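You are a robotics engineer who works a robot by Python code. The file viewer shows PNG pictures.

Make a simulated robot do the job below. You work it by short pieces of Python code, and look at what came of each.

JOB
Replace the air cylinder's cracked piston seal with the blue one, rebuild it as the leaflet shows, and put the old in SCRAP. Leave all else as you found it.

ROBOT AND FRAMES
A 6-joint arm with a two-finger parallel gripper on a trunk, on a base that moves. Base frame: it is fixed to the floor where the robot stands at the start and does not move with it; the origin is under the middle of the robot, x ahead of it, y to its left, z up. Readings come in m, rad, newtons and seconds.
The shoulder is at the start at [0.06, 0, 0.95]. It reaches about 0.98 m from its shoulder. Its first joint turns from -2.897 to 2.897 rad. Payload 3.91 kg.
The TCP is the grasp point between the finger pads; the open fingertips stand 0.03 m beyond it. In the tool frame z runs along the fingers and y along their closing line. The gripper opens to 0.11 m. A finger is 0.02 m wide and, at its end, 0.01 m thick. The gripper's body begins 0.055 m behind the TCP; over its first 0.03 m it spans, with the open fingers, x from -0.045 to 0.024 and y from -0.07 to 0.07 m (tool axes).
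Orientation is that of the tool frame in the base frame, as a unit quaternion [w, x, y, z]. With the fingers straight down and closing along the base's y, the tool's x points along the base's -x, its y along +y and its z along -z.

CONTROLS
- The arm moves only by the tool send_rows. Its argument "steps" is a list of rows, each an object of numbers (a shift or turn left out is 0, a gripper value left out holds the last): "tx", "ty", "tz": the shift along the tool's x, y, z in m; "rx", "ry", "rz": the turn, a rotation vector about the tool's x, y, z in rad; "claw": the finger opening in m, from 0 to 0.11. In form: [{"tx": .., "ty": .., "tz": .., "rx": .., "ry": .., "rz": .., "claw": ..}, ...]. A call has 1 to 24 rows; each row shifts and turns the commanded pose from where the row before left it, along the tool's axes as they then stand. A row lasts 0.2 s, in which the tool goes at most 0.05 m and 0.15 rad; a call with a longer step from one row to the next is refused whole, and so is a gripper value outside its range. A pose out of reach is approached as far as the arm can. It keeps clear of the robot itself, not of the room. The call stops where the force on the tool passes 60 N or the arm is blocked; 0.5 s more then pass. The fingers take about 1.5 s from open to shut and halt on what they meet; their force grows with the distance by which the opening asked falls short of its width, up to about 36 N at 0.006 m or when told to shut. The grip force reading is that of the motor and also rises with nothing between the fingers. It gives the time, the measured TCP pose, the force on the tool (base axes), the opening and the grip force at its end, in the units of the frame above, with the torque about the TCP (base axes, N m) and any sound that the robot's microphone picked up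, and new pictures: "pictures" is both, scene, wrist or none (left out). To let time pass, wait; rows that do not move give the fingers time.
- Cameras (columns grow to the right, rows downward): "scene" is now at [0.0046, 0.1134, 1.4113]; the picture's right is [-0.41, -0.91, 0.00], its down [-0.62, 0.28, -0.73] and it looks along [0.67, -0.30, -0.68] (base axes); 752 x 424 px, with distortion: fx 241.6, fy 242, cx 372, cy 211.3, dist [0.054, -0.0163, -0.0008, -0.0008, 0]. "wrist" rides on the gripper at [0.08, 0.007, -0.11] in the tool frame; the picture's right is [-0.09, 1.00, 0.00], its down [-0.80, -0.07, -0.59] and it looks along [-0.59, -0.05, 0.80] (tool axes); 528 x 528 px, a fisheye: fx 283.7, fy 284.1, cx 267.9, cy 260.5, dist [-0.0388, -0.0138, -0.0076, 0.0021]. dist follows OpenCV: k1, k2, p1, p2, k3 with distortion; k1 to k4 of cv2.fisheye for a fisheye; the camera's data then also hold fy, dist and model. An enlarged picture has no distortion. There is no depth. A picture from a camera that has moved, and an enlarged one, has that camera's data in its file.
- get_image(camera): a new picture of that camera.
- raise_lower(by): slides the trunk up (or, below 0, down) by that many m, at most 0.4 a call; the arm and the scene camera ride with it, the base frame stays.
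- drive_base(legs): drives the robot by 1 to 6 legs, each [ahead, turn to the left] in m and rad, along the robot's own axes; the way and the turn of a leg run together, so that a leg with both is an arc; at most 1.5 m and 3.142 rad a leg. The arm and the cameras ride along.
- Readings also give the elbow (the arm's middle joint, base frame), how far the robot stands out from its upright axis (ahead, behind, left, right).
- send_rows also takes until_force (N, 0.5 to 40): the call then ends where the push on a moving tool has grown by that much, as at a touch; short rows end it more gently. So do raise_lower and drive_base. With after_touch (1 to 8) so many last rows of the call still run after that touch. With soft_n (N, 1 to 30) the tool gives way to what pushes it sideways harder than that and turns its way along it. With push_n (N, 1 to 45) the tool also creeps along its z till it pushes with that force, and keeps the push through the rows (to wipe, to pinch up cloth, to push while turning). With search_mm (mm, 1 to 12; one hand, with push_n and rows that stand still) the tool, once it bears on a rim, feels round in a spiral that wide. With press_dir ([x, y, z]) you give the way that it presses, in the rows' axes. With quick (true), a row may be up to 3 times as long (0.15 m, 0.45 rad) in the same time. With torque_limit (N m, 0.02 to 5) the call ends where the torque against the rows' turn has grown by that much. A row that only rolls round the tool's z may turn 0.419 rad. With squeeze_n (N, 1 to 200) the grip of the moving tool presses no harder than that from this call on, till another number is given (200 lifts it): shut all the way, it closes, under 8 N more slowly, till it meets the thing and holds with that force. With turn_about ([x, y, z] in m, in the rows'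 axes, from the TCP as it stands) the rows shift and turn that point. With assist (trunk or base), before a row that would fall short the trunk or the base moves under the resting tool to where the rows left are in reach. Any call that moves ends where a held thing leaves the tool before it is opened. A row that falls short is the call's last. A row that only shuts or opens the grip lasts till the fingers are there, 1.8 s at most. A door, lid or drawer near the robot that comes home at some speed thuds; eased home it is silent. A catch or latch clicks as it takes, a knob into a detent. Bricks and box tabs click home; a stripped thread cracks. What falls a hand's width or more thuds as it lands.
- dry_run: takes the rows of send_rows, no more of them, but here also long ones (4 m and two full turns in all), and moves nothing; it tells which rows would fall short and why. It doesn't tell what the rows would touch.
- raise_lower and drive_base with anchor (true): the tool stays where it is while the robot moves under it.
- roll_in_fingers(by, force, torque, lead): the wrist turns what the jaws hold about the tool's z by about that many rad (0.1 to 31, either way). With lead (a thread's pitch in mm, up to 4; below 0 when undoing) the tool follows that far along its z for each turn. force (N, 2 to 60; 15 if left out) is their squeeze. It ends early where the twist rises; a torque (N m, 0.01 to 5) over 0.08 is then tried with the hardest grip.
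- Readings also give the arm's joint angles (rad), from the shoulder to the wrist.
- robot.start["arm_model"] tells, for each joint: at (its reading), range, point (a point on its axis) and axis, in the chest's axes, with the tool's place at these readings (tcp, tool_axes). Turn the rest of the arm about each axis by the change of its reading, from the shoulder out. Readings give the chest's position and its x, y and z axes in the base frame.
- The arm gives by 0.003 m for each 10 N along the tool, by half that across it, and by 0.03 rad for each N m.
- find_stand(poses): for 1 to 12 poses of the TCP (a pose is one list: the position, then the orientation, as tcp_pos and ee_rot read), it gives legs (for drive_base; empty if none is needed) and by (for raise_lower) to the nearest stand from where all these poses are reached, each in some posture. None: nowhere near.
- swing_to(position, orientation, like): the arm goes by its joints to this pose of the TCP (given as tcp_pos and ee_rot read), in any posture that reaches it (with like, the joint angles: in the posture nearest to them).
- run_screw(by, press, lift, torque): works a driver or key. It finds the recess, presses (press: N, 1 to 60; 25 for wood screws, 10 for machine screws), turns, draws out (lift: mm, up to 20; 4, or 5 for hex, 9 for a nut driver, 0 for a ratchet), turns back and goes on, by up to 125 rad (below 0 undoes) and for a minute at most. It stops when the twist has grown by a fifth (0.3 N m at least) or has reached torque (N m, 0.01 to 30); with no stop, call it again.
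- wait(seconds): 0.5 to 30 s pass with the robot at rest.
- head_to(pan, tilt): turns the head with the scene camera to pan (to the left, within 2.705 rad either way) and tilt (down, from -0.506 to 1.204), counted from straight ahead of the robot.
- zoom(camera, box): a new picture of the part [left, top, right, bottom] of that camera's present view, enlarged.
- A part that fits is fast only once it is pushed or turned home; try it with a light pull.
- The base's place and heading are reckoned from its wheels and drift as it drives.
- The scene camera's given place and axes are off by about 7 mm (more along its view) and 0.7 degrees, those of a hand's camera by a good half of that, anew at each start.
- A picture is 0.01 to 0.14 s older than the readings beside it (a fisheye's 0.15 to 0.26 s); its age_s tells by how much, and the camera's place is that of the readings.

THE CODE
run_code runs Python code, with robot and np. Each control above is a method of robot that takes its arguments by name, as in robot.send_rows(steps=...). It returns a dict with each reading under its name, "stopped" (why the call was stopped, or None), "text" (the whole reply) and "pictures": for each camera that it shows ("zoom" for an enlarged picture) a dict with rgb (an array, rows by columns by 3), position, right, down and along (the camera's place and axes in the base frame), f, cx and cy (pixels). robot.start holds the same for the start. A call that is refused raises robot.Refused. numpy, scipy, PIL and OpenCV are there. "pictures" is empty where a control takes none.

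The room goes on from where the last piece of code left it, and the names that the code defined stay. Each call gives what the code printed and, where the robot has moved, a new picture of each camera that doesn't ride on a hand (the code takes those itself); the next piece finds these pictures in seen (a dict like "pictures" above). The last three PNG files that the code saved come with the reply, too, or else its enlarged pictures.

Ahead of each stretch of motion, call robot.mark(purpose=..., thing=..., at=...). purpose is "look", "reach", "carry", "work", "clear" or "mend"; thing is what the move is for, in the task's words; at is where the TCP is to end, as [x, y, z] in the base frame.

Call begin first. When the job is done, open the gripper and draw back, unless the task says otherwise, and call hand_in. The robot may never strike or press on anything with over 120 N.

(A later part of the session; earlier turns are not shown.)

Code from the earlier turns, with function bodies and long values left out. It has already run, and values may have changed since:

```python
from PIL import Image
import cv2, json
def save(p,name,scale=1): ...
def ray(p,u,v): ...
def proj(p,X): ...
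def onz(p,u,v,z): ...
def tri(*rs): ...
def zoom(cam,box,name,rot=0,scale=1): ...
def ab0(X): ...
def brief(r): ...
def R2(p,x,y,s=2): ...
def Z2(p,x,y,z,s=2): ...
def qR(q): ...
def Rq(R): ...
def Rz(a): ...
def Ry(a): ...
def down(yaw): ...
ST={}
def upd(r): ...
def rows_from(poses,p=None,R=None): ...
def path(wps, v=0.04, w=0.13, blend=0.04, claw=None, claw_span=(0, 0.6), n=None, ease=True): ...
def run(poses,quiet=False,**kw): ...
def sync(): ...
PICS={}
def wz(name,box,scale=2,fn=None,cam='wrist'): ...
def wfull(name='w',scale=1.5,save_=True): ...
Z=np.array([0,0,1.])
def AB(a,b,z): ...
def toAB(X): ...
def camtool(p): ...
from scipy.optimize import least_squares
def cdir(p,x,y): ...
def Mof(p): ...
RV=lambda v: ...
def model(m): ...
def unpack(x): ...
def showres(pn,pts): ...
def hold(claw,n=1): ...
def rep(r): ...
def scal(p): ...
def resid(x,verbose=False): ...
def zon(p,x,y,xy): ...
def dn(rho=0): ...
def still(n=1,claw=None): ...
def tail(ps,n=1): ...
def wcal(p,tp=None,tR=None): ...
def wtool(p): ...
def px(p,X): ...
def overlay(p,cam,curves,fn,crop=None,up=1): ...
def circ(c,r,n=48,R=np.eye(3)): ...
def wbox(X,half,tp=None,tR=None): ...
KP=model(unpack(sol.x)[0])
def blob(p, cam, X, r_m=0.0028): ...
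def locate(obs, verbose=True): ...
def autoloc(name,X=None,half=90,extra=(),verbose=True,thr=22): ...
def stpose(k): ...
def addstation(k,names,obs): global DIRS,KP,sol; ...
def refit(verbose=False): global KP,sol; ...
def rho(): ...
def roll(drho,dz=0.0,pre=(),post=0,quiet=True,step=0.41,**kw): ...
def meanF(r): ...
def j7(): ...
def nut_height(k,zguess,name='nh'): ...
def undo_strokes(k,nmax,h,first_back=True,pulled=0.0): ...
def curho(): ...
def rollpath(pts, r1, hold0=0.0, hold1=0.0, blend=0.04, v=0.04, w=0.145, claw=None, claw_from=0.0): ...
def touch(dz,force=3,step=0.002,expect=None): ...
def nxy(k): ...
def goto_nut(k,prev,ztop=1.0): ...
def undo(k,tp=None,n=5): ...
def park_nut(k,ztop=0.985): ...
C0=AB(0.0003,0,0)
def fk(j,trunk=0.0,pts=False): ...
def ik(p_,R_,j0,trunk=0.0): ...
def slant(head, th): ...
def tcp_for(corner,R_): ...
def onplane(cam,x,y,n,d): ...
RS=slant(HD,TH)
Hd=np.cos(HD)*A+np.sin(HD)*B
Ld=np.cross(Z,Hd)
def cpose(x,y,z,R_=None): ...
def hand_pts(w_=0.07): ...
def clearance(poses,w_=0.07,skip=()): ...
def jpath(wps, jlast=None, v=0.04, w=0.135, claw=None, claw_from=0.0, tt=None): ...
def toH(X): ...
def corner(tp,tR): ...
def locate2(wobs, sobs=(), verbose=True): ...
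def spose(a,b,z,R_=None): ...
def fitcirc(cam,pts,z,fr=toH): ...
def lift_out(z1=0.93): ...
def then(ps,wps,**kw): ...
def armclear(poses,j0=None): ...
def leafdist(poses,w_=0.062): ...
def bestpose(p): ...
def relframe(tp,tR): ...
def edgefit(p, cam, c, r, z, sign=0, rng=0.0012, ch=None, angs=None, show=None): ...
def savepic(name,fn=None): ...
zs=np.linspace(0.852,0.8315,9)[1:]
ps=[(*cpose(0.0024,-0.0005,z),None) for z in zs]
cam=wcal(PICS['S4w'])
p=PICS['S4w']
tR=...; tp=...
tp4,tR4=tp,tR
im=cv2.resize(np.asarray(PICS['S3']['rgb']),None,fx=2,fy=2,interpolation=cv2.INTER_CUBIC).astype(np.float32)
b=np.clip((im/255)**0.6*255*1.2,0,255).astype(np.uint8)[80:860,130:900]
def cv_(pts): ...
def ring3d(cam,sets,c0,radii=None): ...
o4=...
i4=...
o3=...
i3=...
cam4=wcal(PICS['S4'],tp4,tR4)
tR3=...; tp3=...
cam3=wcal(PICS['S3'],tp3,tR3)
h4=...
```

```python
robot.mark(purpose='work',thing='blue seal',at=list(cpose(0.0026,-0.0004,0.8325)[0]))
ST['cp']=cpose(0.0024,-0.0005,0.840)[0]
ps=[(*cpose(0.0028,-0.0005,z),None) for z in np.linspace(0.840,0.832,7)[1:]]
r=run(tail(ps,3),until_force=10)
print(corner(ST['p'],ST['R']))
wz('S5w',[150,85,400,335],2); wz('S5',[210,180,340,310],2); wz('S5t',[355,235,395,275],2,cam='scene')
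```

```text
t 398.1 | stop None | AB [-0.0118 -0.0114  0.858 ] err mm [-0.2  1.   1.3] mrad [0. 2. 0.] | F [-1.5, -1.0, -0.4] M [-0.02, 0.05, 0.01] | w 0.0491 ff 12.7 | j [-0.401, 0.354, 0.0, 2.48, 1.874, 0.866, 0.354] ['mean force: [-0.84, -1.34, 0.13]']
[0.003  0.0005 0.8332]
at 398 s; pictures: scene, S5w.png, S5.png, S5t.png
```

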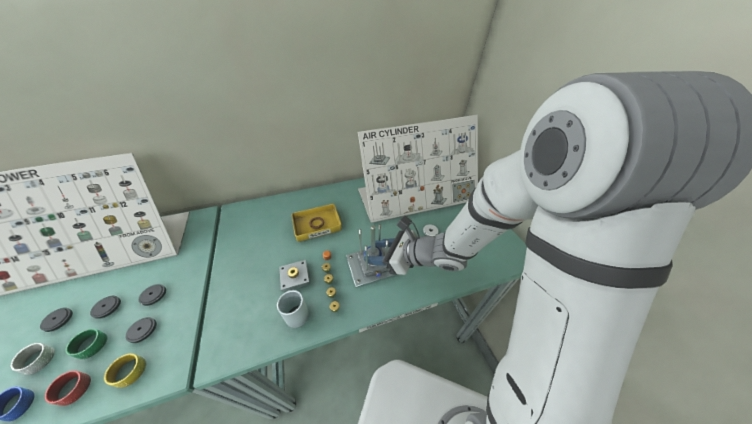

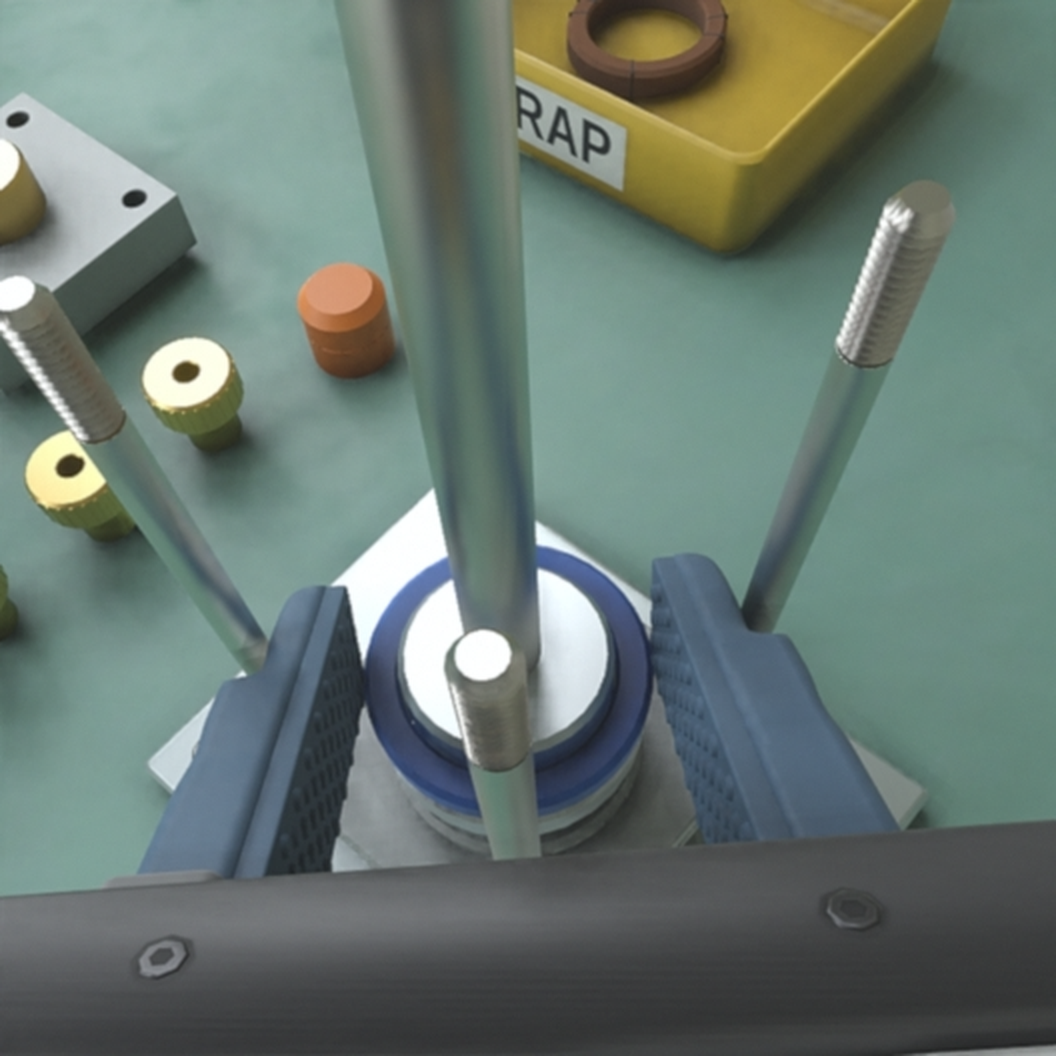

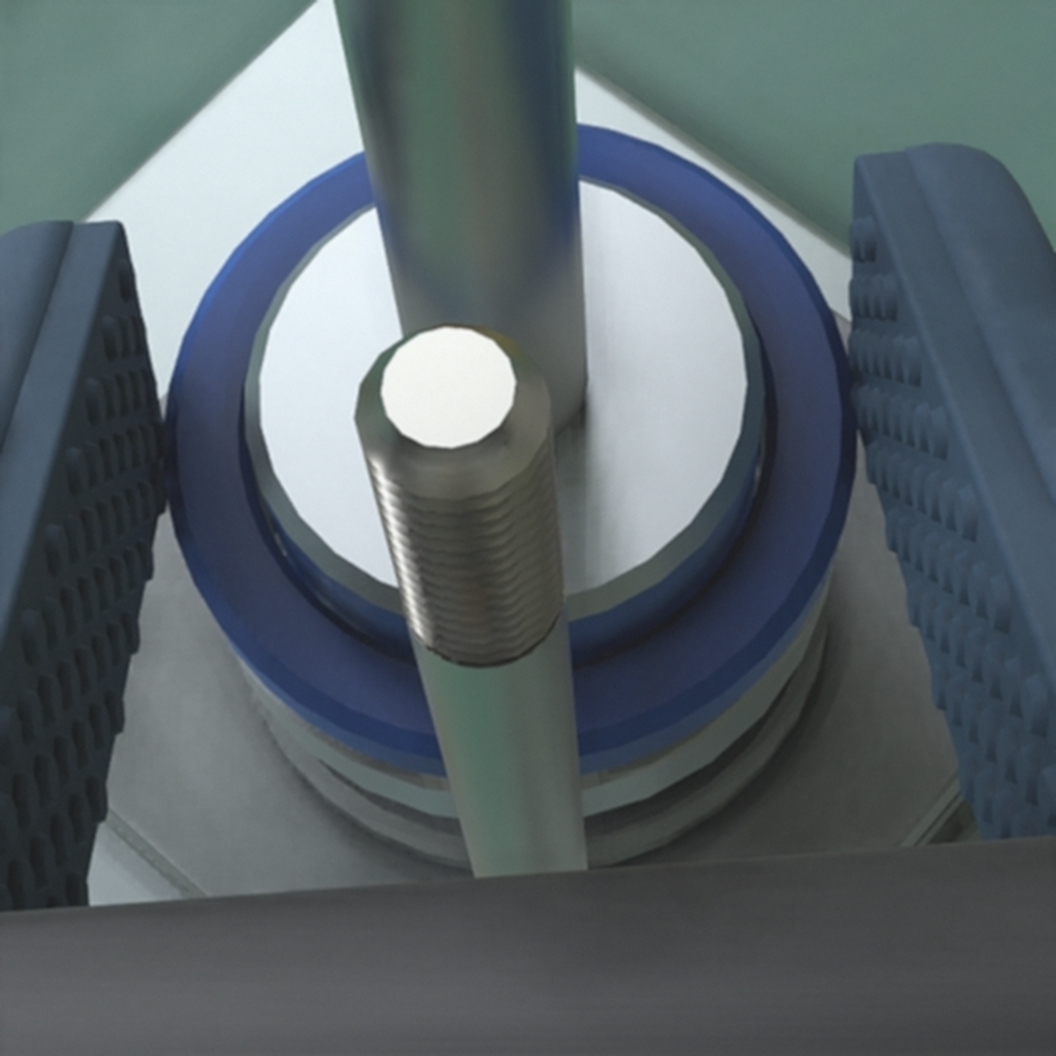

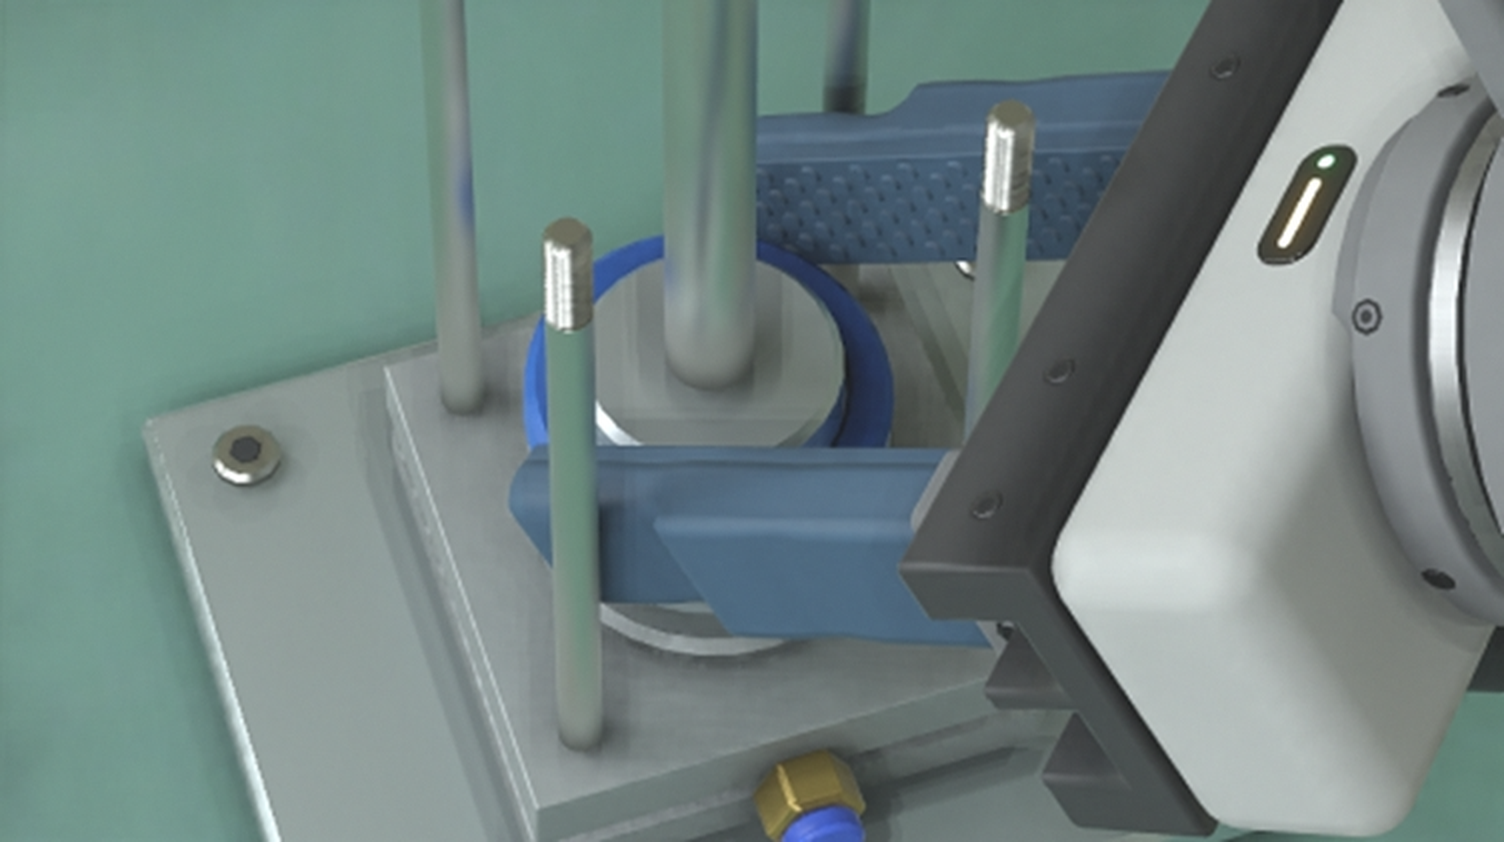

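```python
ps=[(*cpose(0.0025,-0.0005,z),None) for z in (0.831,0.830,0.829,0.828)]
r=run(tail(ps,2),until_force=5)
print(corner(ST['p'],ST['R']))
wz('S6w',[150,85,400,335],2); wz('S6',[210,180,340,310],2); wz('S6t',[355,235,395,275],2,cam='scene')
```

```text
t 399.4 | stop None | AB [-0.0124 -0.011   0.8555] err mm [-0.3  1.8  2.8] mrad [-0. -1.  2.] | F [2.8, 0.4, 3.3] M [-0.05, -0.07, 0.02] | w 0.0491 ff 12.2 | j [-0.396, 0.363, 0.0, 2.482, 1.883, 0.874, 0.337] ['mean force: [2.63, -0.43, 2.75]']
[0.003  0.0013 0.8308]
at 399 s; pictures: scene, S6w.png, S6.png, S6t.png
```

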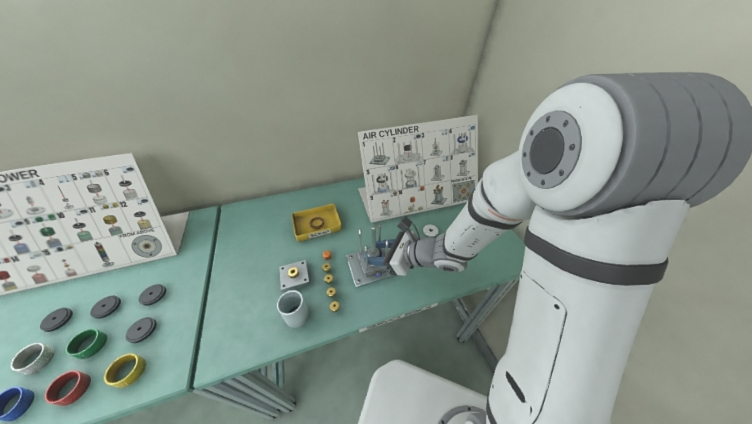

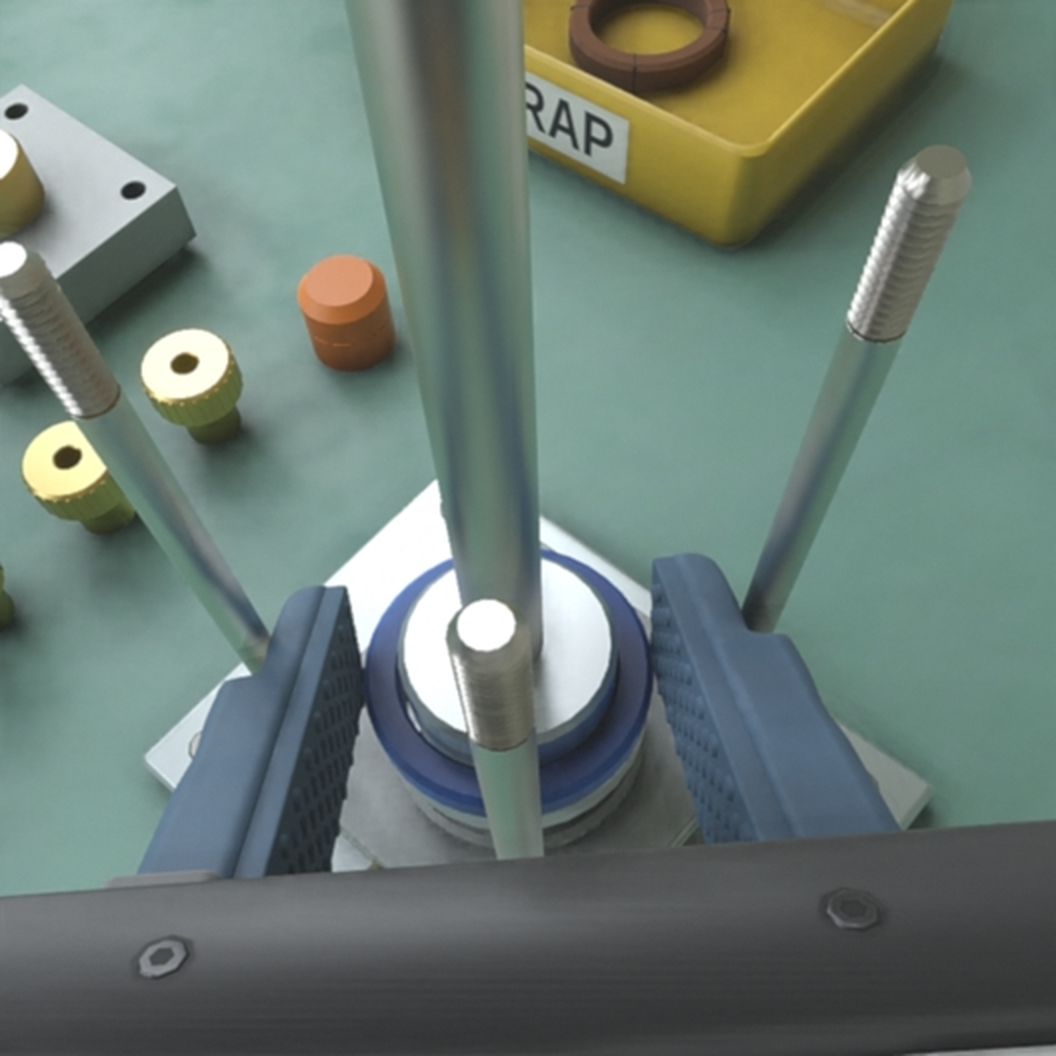

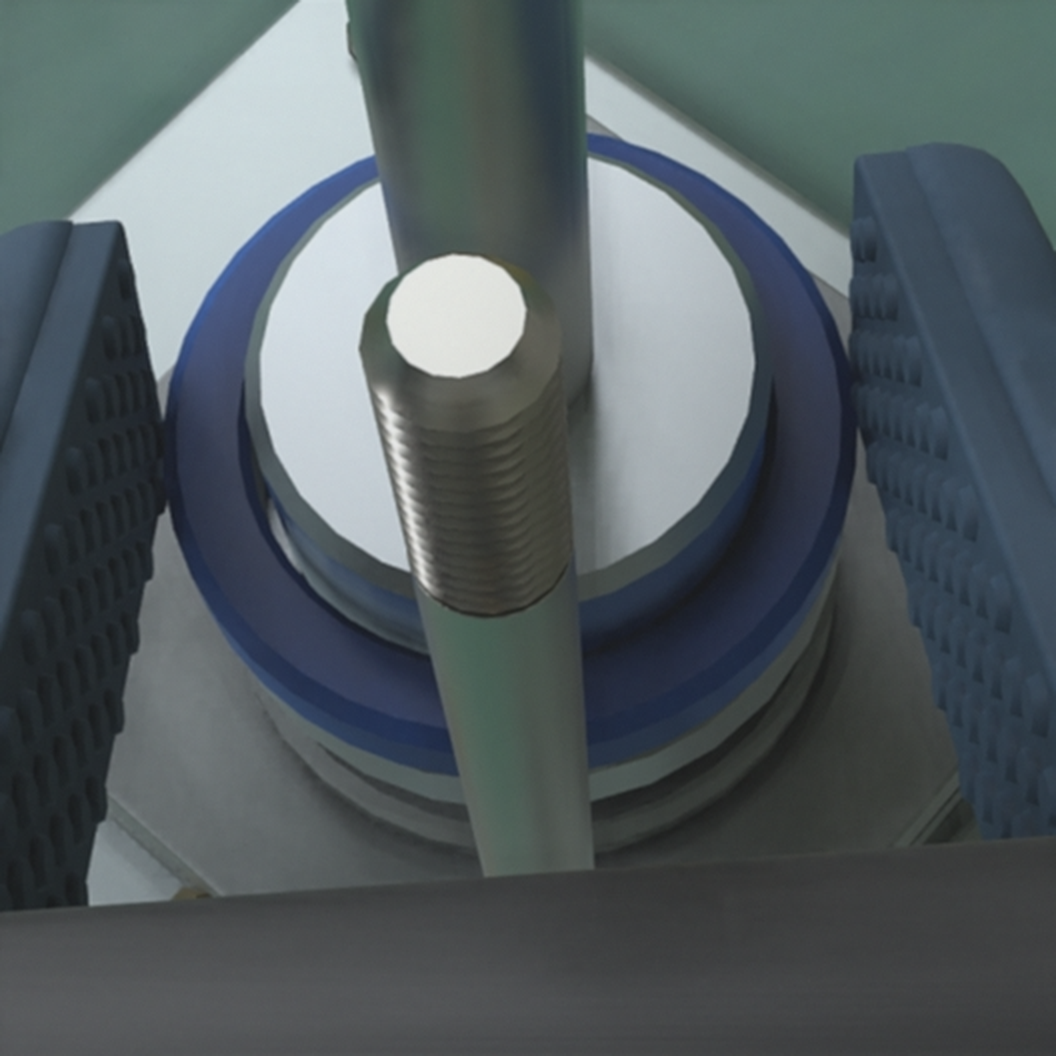

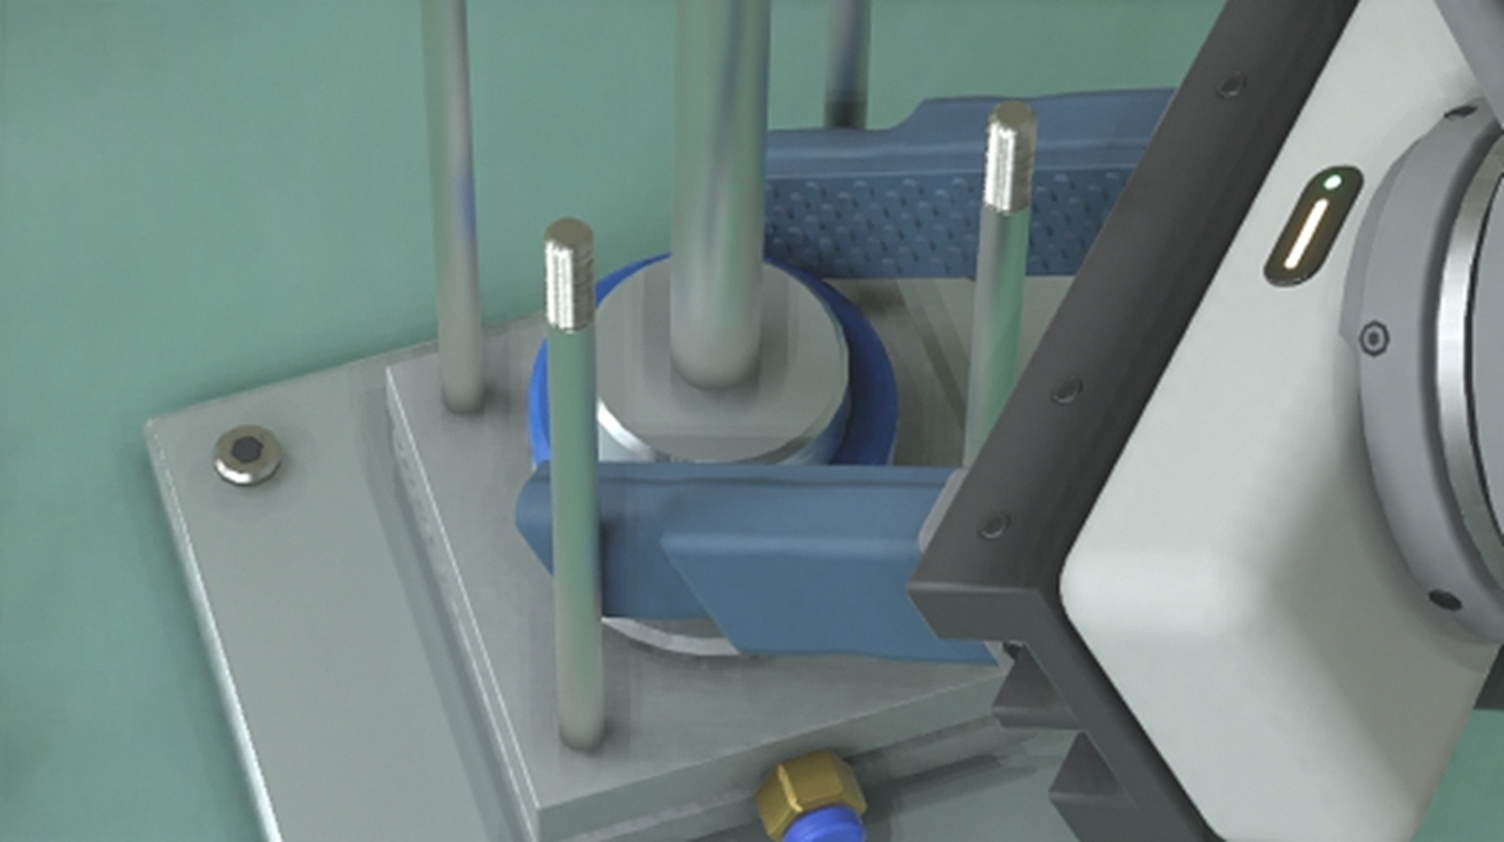

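```python
savepic('O5b'); savepic('O3b')
ST['cp']=cpose(0.0025,-0.0005,0.830)[0]
pr=spose(0,-0.16,0.7815)[0]
wps=[cpose(-0.008,-0.0003,0.841),cpose(-0.03,0,0.853),cpose(-0.068,0,0.853),cpose(-0.078,-0.05,0.858),(pr+Z*0.045,RS),(pr+Z*0.018,RS)]
ps=path(wps,v=0.025,blend=[0.004,0.01,0.008,0.02,0.02])
print(len(ps),clearance(ps,0.052),armclear(ps))
print([np.round(corner(q[0],q[1]),3).tolist() for q in ps])
print(PICS['O5b']['tp'],corner(PICS['O5b']['tp'],PICS['O5b']['tR']),PICS['O5b']['w'],toH(AB(0,-0.16,0.7815)))
```

```text
12 {'rod': (0.0195, 0), 'block': (0.0267, 0), 'tieFL': (0.0016, 0), 'tieFR': (0.0107, 0), 'tieBL': (0.0374, 0), 'tieBR': (0.0006, 0), 'table': (0.0205, 11)} ('forearm rod 0.124 wall 0.174 ik 0.0000', array([-0.38,  0.26,  0.  ,  2.26,  1.43,  0.87,  0.36]), array([0.01, 0.54, 0.  , 2.54, 1.85, 1.  , 0.49]), 'max step 0.07')
[[-0.003, -0.0, 0.836], [-0.016, -0.0, 0.846], [-0.037, -0.0, 0.853], [-0.059, -0.0, 0.853], [-0.071, -0.016, 0.855], [-0.076, -0.038, 0.856], [-0.083, -0.058, 0.853], [-0.093, -0.076, 0.845], [-0.103, -0.094, 0.836], [-0.112, -0.11, 0.823], [-0.113, -0.113, 0.807], [-0.113, -0.113, 0.8]]
[ 0.4836 -0.4585  0.8086] [-0.1131 -0.1124  0.7839] 0.0472 [-0.1133 -0.1129  0.7815]
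at 399 s; pictures: O5b_v.png, O3b_v.png
```

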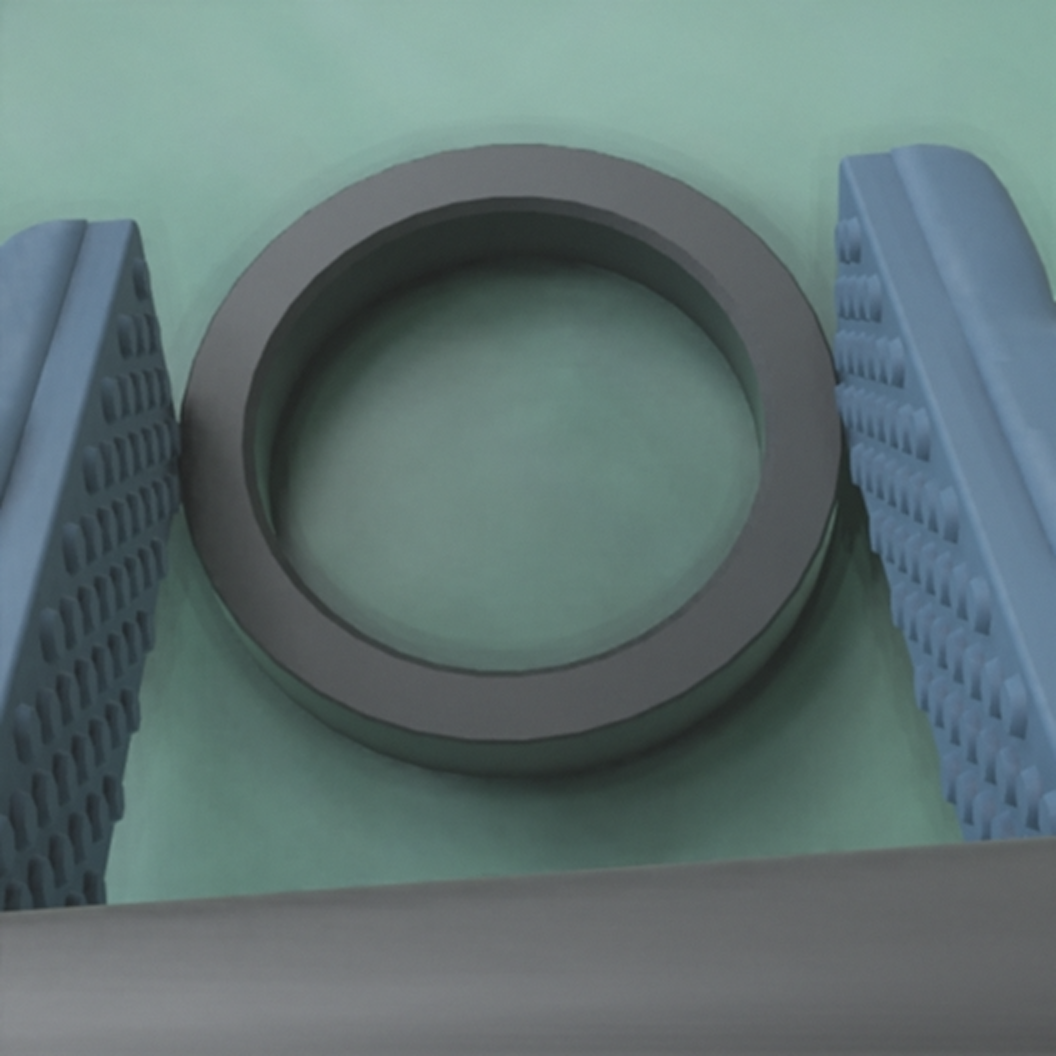

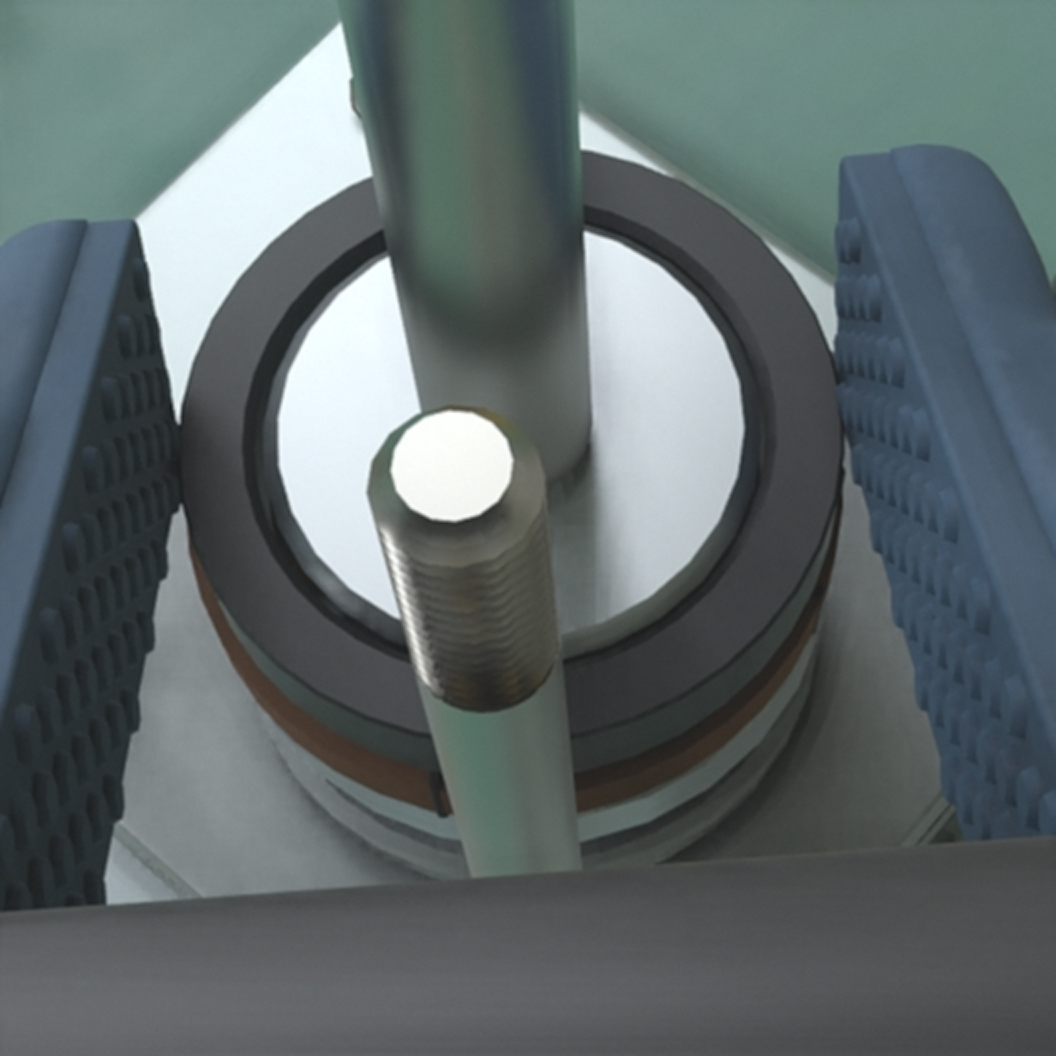

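```python
robot.mark(purpose='clear',thing='blue seal',at=list(cpose(-0.068,0,0.853)[0]))
r=run(hold(0.0522))
ps=path([cpose(-0.008,-0.0003,0.841),cpose(-0.03,0,0.853),cpose(-0.068,0,0.853),cpose(-0.078,-0.05,0.858),(pr+Z*0.045,RS),(pr+Z*0.018,RS)],v=0.022,blend=[0.004,0.01,0.008,0.02,0.02])
print([np.round(corner(q[0],q[1]),3).tolist() for q in ps])
wz('S7',[210,180,340,310],2)
```

```text
t 400.5 | stop None | AB [-0.0122 -0.0113  0.8553] err mm [-0.2  1.4  0.6] mrad [-0. -0.  2.] | F [0.0, -1.4, 0.6] M [0.0, 0.05, 0.0] | w 0.052 ff 0.0 | j [-0.396, 0.363, 0.0, 2.482, 1.883, 0.874, 0.337] ['mean force: [0.48, -1.37, 0.99]']
[[-0.002, -0.0, 0.835], [-0.014, -0.0, 0.844], [-0.033, -0.0, 0.852], [-0.053, 0.0, 0.853], [-0.07, -0.008, 0.854], [-0.074, -0.028, 0.856], [-0.079, -0.047, 0.856], [-0.086, -0.065, 0.85], [-0.096, -0.081, 0.842], [-0.105, -0.098, 0.834], [-0.112, -0.111, 0.822], [-0.113, -0.113, 0.807], [-0.113, -0.113, 0.8]]
at 401 s; pictures: scene, S7.png
```

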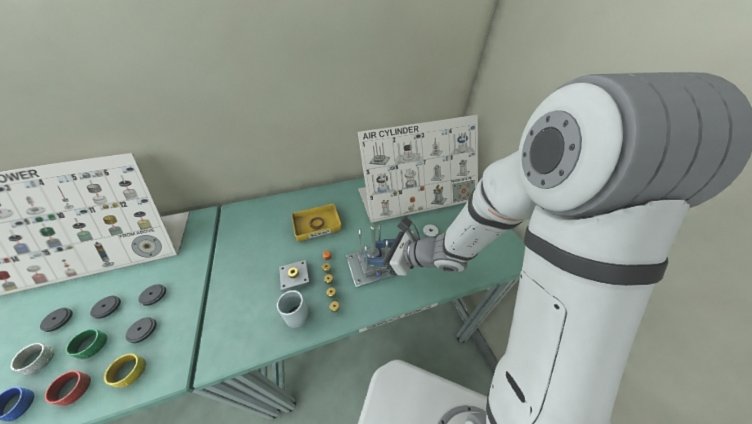

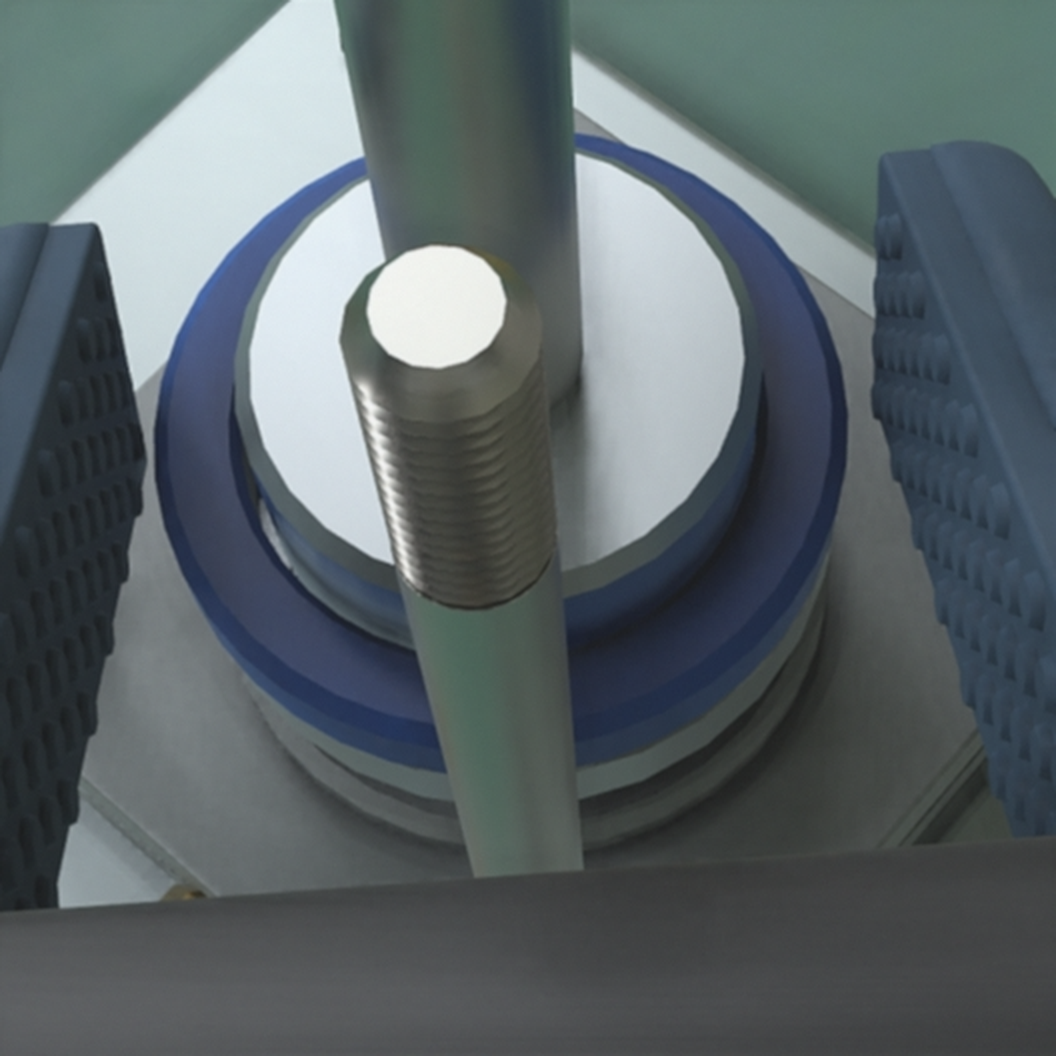

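```python
robot.mark(purpose='reach',thing='black ring',at=list(pr))
ps=[(q[0],q[1],0.058 if i>=6 else None) for i,q in enumerate(ps)]
r=run(tail(ps,3))
print(corner(ST['p'],ST['R']))
wz('T1',[210,180,340,310],2); wz('T1s',[340,205,440,285],2,cam='scene')
```

```text
t 403.8 | stop None | AB [-0.0139 -0.1742  0.8249] err mm [-0.1 -0.3  0.7] mrad [-3. -1. -2.] | F [0.1, 0.2, -1.0] M [0.01, 0.0, 0.0] | w 0.0582 ff 0.1 | j [0.01, 0.541, 0.0, 2.264, 1.459, 0.997, 0.398] ['mean force: [0.05, -0.11, 0.09]']
[-0.1136 -0.1133  0.8002]
at 404 s; pictures: scene, T1.png, T1s.png
```

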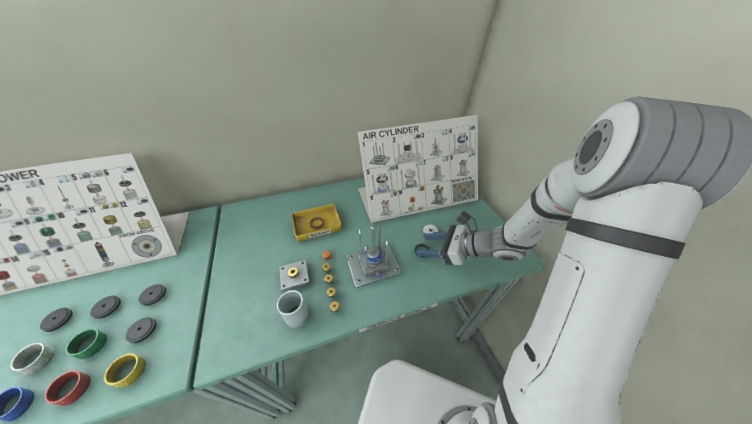

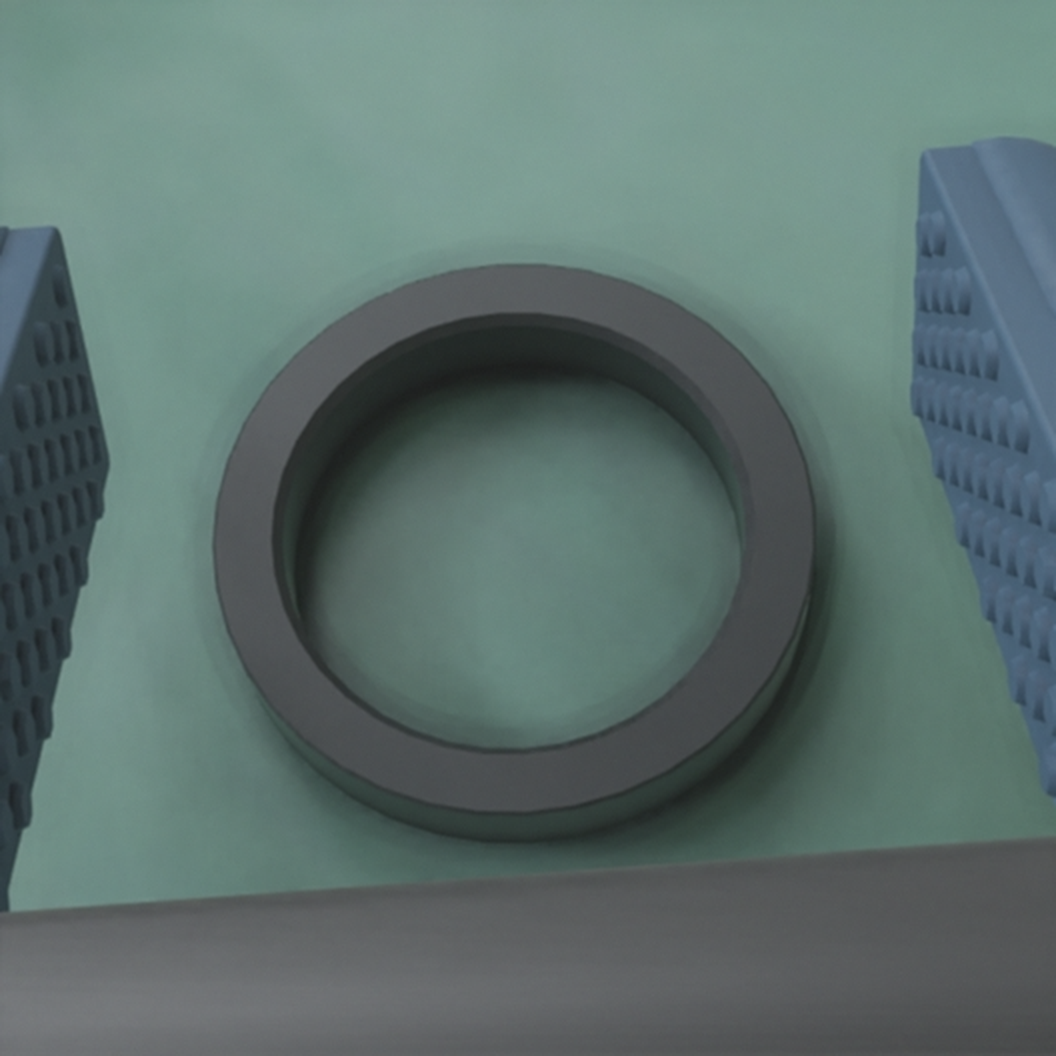

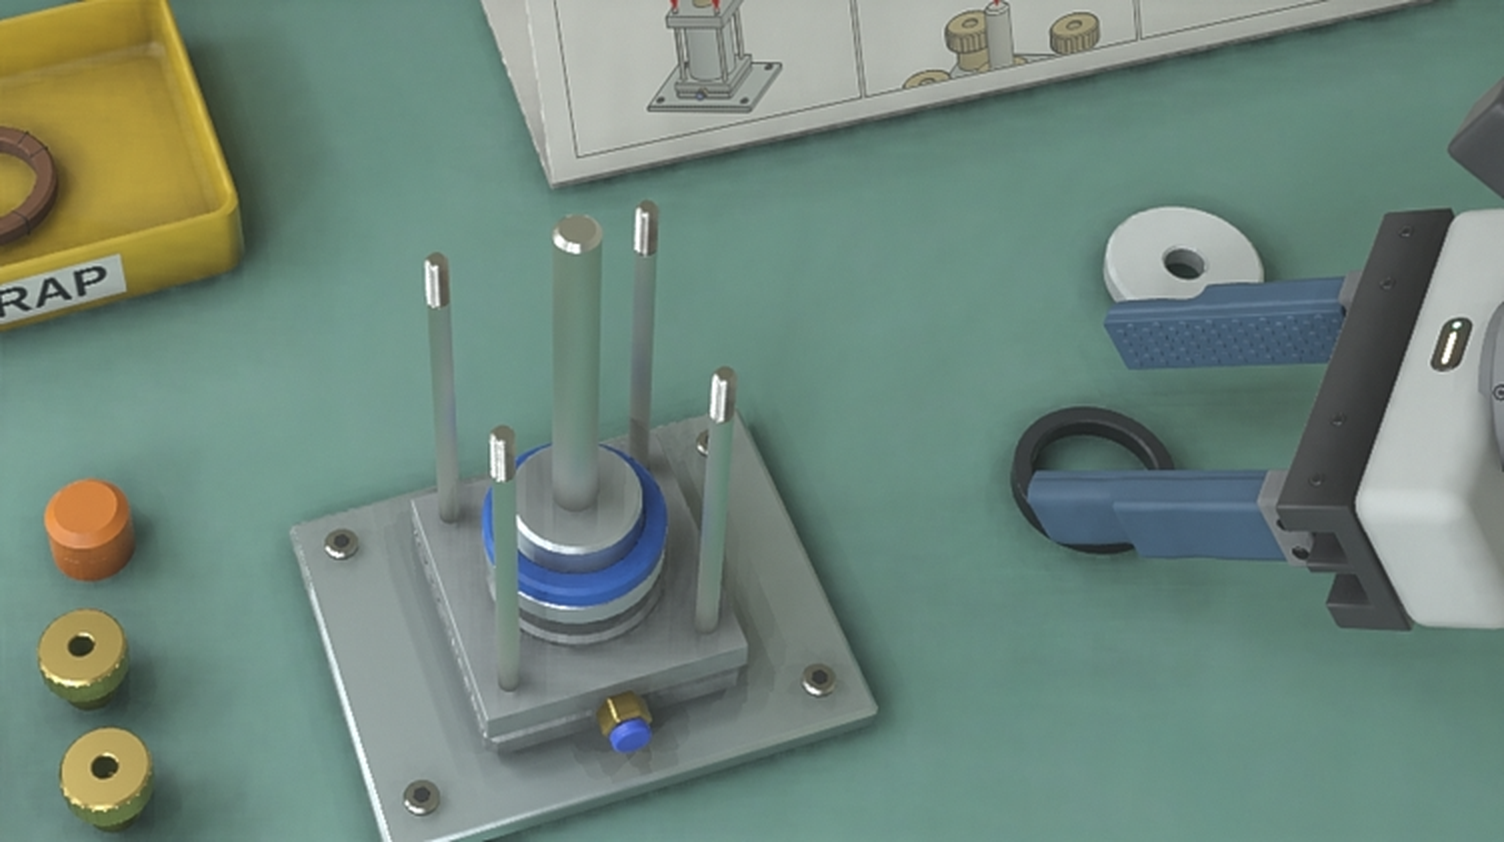

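```python
p=PICS['T1']; tp,tR=bestpose(p); cam=wcal(p,tp,tR); print('hand',corner(tp,tR),'cmd',corner(ST['cp'],ST['cR']))
o=[(214,540),(240,430),(310,340),(410,283),(520,264),(640,285),(740,355),(800,450),(815,540),(785,660),(700,750),(600,798),(500,811),(390,787),(295,725),(230,630)]
print(ring3d(cam,[o],[-0.115,-0.113,0.788],[0.0239]), fitcirc(cam,o,0.7875))
p=PICS['O5b']; t5,R5=bestpose(p); c5=wcal(p,t5,R5)
o5=[(181,440),(210,320),(300,215),(410,160),(530,143),(660,170),(770,250),(828,345),(840,440),(810,560),(720,665),(610,725),(490,741),(370,715),(270,650),(200,550)]
print('ref',corner(t5,R5),ring3d(c5,[o5],[-0.115,-0.113,0.788],[0.0239]), fitcirc(c5,o5,0.7875))
```

```text
hand [-0.1134 -0.1143  0.7998] cmd [-0.1133 -0.1129  0.7995]
(array([-0.1148, -0.1139,  0.787 ]), array([-0.5211,  1.5997]), np.float64(8.574213805294013e-05)) (array([-0.1151, -0.1138,  0.0238]), np.float64(0.00035256295654554834))
ref [-0.1127 -0.1133  0.7834] (array([-0.1141, -0.1133,  0.7876]), array([0.6852, 0.3314]), np.float64(8.128471760503311e-05)) (array([-0.114 , -0.1133,  0.024 ]), np.float64(0.00017001722759212717))
at 404 s; pictures: none, as the robot has not moved
```

```python
c0=corner(ST['cp'],ST['cR'])
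ps=[(*cpose(c0[0],c0[1]-0.0003,z),None) for z in (0.795,0.790,0.786,0.783,0.7815,0.7815)]
r=run(ps,until_force=5)
if not r['stopped']:
    r=run(hold(0.0),squeeze_n=15)
wz('T2',[210,180,340,310],2)
p=PICS['T2']; tp,tR=bestpose(p); print(corner(tp,tR))
```

```text
t 405.3 | stop None | AB [-0.0152 -0.1745  0.8058] err mm [-1.5  0.2 -0.4] mrad [-3. -1. -2.] | F [-0.7, 0.2, 0.2] M [0.03, 0.01, 0.02] | w 0.0582 ff 0.0 | j [0.012, 0.59, 0.0, 2.265, 1.489, 0.993, 0.34] []
t 406.5 | stop None | AB [-0.0148 -0.1747  0.8058] err mm [-1.2 -0.1 -0.4] mrad [-1. -3. -1.] | F [0.0, -0.6, 0.5] M [-0.03, -0.01, 0.02] | w 0.0471 ff 12.7 | j [0.012, 0.59, 0.0, 2.264, 1.489, 0.993, 0.342] ['mean force: [-0.09, -0.12, 0.04]']
[-0.1139 -0.1127  0.7811]
at 407 s; pictures: scene, T2.png
```

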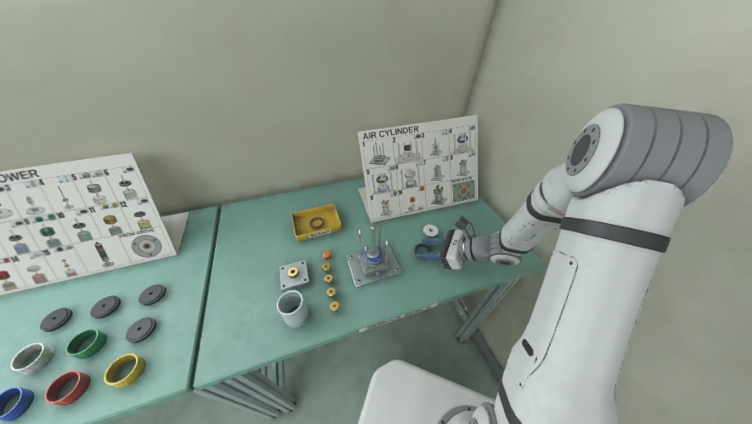

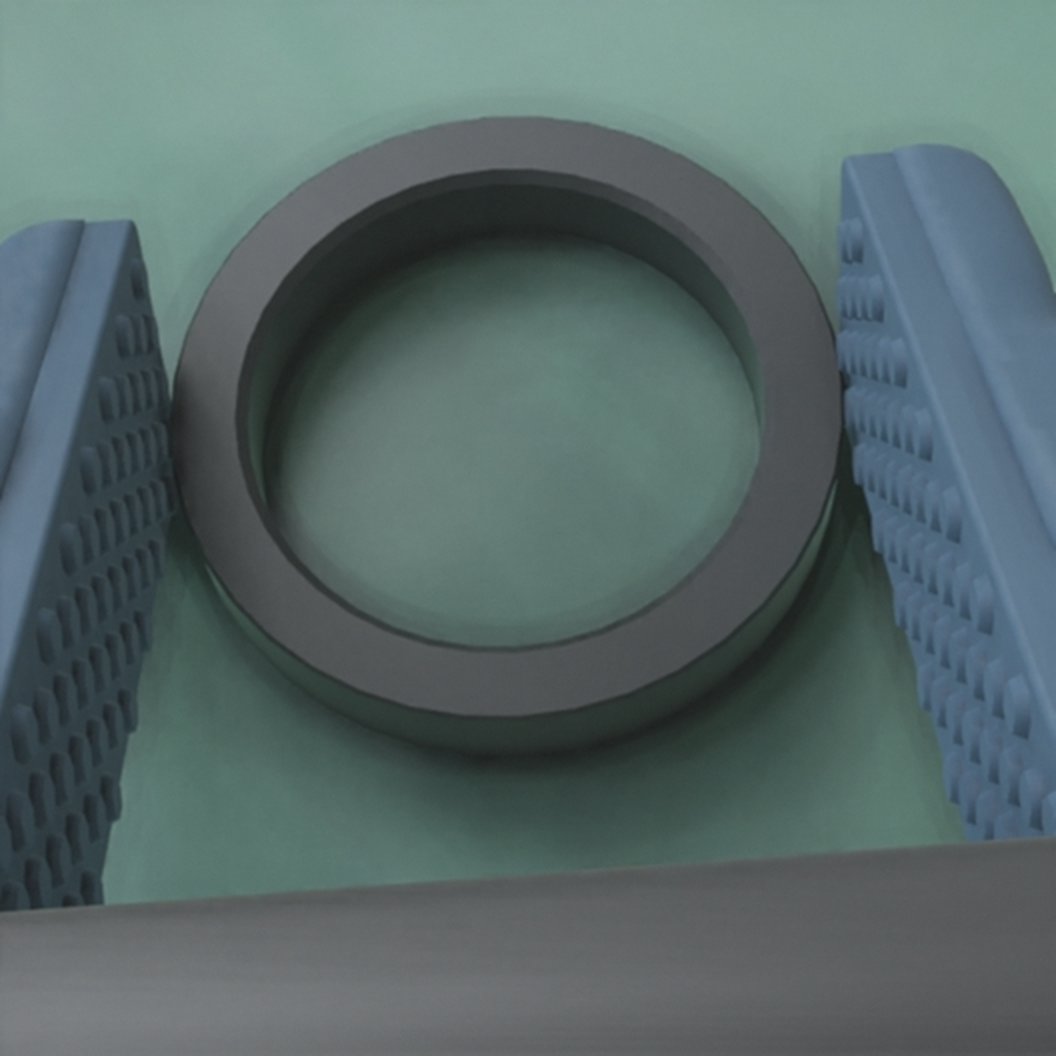

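```python
p=PICS['T2']; cam=wcal(p,ST['cp'],ST['cR'])
o=[(173,420),(200,305),(290,195),(400,135),(525,116),(655,143),(765,220),(825,320),(841,410),(812,535),(725,640),(612,701),(490,717),(365,691),(262,625),(195,530)]
c_,t_,e_=ring3d(cam,[o],[-0.115,-0.113,0.788],[0.0239]); print(c_-corner(ST['cp'],ST['cR']),t_,e_)
p0=ST['cp'].copy(); c0=corner(ST['cp'],ST['cR'])
ps=path([cpose(c0[0],c0[1],0.83),cpose(-0.085,-0.085,0.975),cpose(0.001,0,0.985),cpose(0.001,0,0.929)],blend=[0.03,0.04,0.014])
print(len(ps),clearance(ps,0.048),armclear(ps))
print([np.round(corner(q[0],q[1]),3).tolist() for q in ps])
```

```text
[-0.0004  0.      0.0062] [0.714 0.702] 4.976934903890233e-05
12 {'rod': (0.0178, 10), 'tieFL': (0.0085, 11), 'tieFR': (0.0354, 11), 'tieBR': (0.0084, 11), 'table': (0.0149, 0)} ('forearm rod 0.151 wall 0.174 ik 0.0000', array([-0.39, -0.  ,  0.  ,  2.25,  1.27,  0.82,  0.39]), array([0.01, 0.55, 0.  , 2.42, 1.59, 1.04, 1.01]), 'max step 0.12')
[[-0.113, -0.113, 0.794], [-0.113, -0.113, 0.82], [-0.108, -0.108, 0.855], [-0.102, -0.102, 0.889], [-0.095, -0.095, 0.923], [-0.086, -0.086, 0.956], [-0.066, -0.066, 0.976], [-0.041, -0.042, 0.98], [-0.016, -0.017, 0.983], [0.001, -0.0, 0.968], [0.001, -0.0, 0.941], [0.001, -0.0, 0.929]]
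at 407 s; pictures: none, as the robot has not moved
```

```python
robot.mark(purpose='carry',thing='black ring',at=list(cpose(0.0012,-0.0004,0.840)[0]))
ps=path([cpose(c0[0],c0[1],0.83),cpose(-0.085,-0.085,0.975),cpose(0.0012,-0.0004,0.987),cpose(0.0012,-0.0004,0.929)],blend=[0.03,0.04,0.014],v=0.036)
r=run(ps)
e=corner(ST['p'],ST['R'])-corner(ST['cp'],ST['cR']); print(e)
if not r['stopped'] and abs(e[1])<0.003 and ST['w']>0.046:
    ps=[(*cpose(0.0012,-0.0004,z),None) for z in np.linspace(0.929,0.8515,17)[1:]]
    r=run(tail(ps,3),until_force=5)
print(corner(ST['p'],ST['R']))
wz('T3w',[150,85,400,335],2); wz('T3',[210,180,340,310],2); wz('T3t',[355,235,395,275],2,cam='scene')
```

```text
t 409.5 | stop None | AB [-0.0142 -0.0118  0.9524] err mm [-1.1  2.  -1.3] mrad [-1. -3. -1.] | F [0.5, 0.5, -0.8] M [-0.03, 0.02, -0.01] | w 0.0471 ff 12.7 | j [-0.391, 0.099, 0.0, 2.428, 1.6, 0.824, 0.754] []
[-0.0001  0.0022 -0.0013]
t 413.5 | stop None | AB [-0.0146 -0.0134  0.8747] err mm [-2.   0.7 -1.5] mrad [-1. -3. -1.] | F [0.0, -0.7, -0.5] M [-0.01, 0.01, 0.05] | w 0.0471 ff 12.5 | j [-0.391, 0.304, 0.0, 2.482, 1.829, 0.86, 0.412] ['mean force: [-0.07, -0.3, -0.63]']
[-0.0002  0.001   0.85  ]
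at 414 s; pictures: scene, T3w.png, T3.png, T3t.png
```

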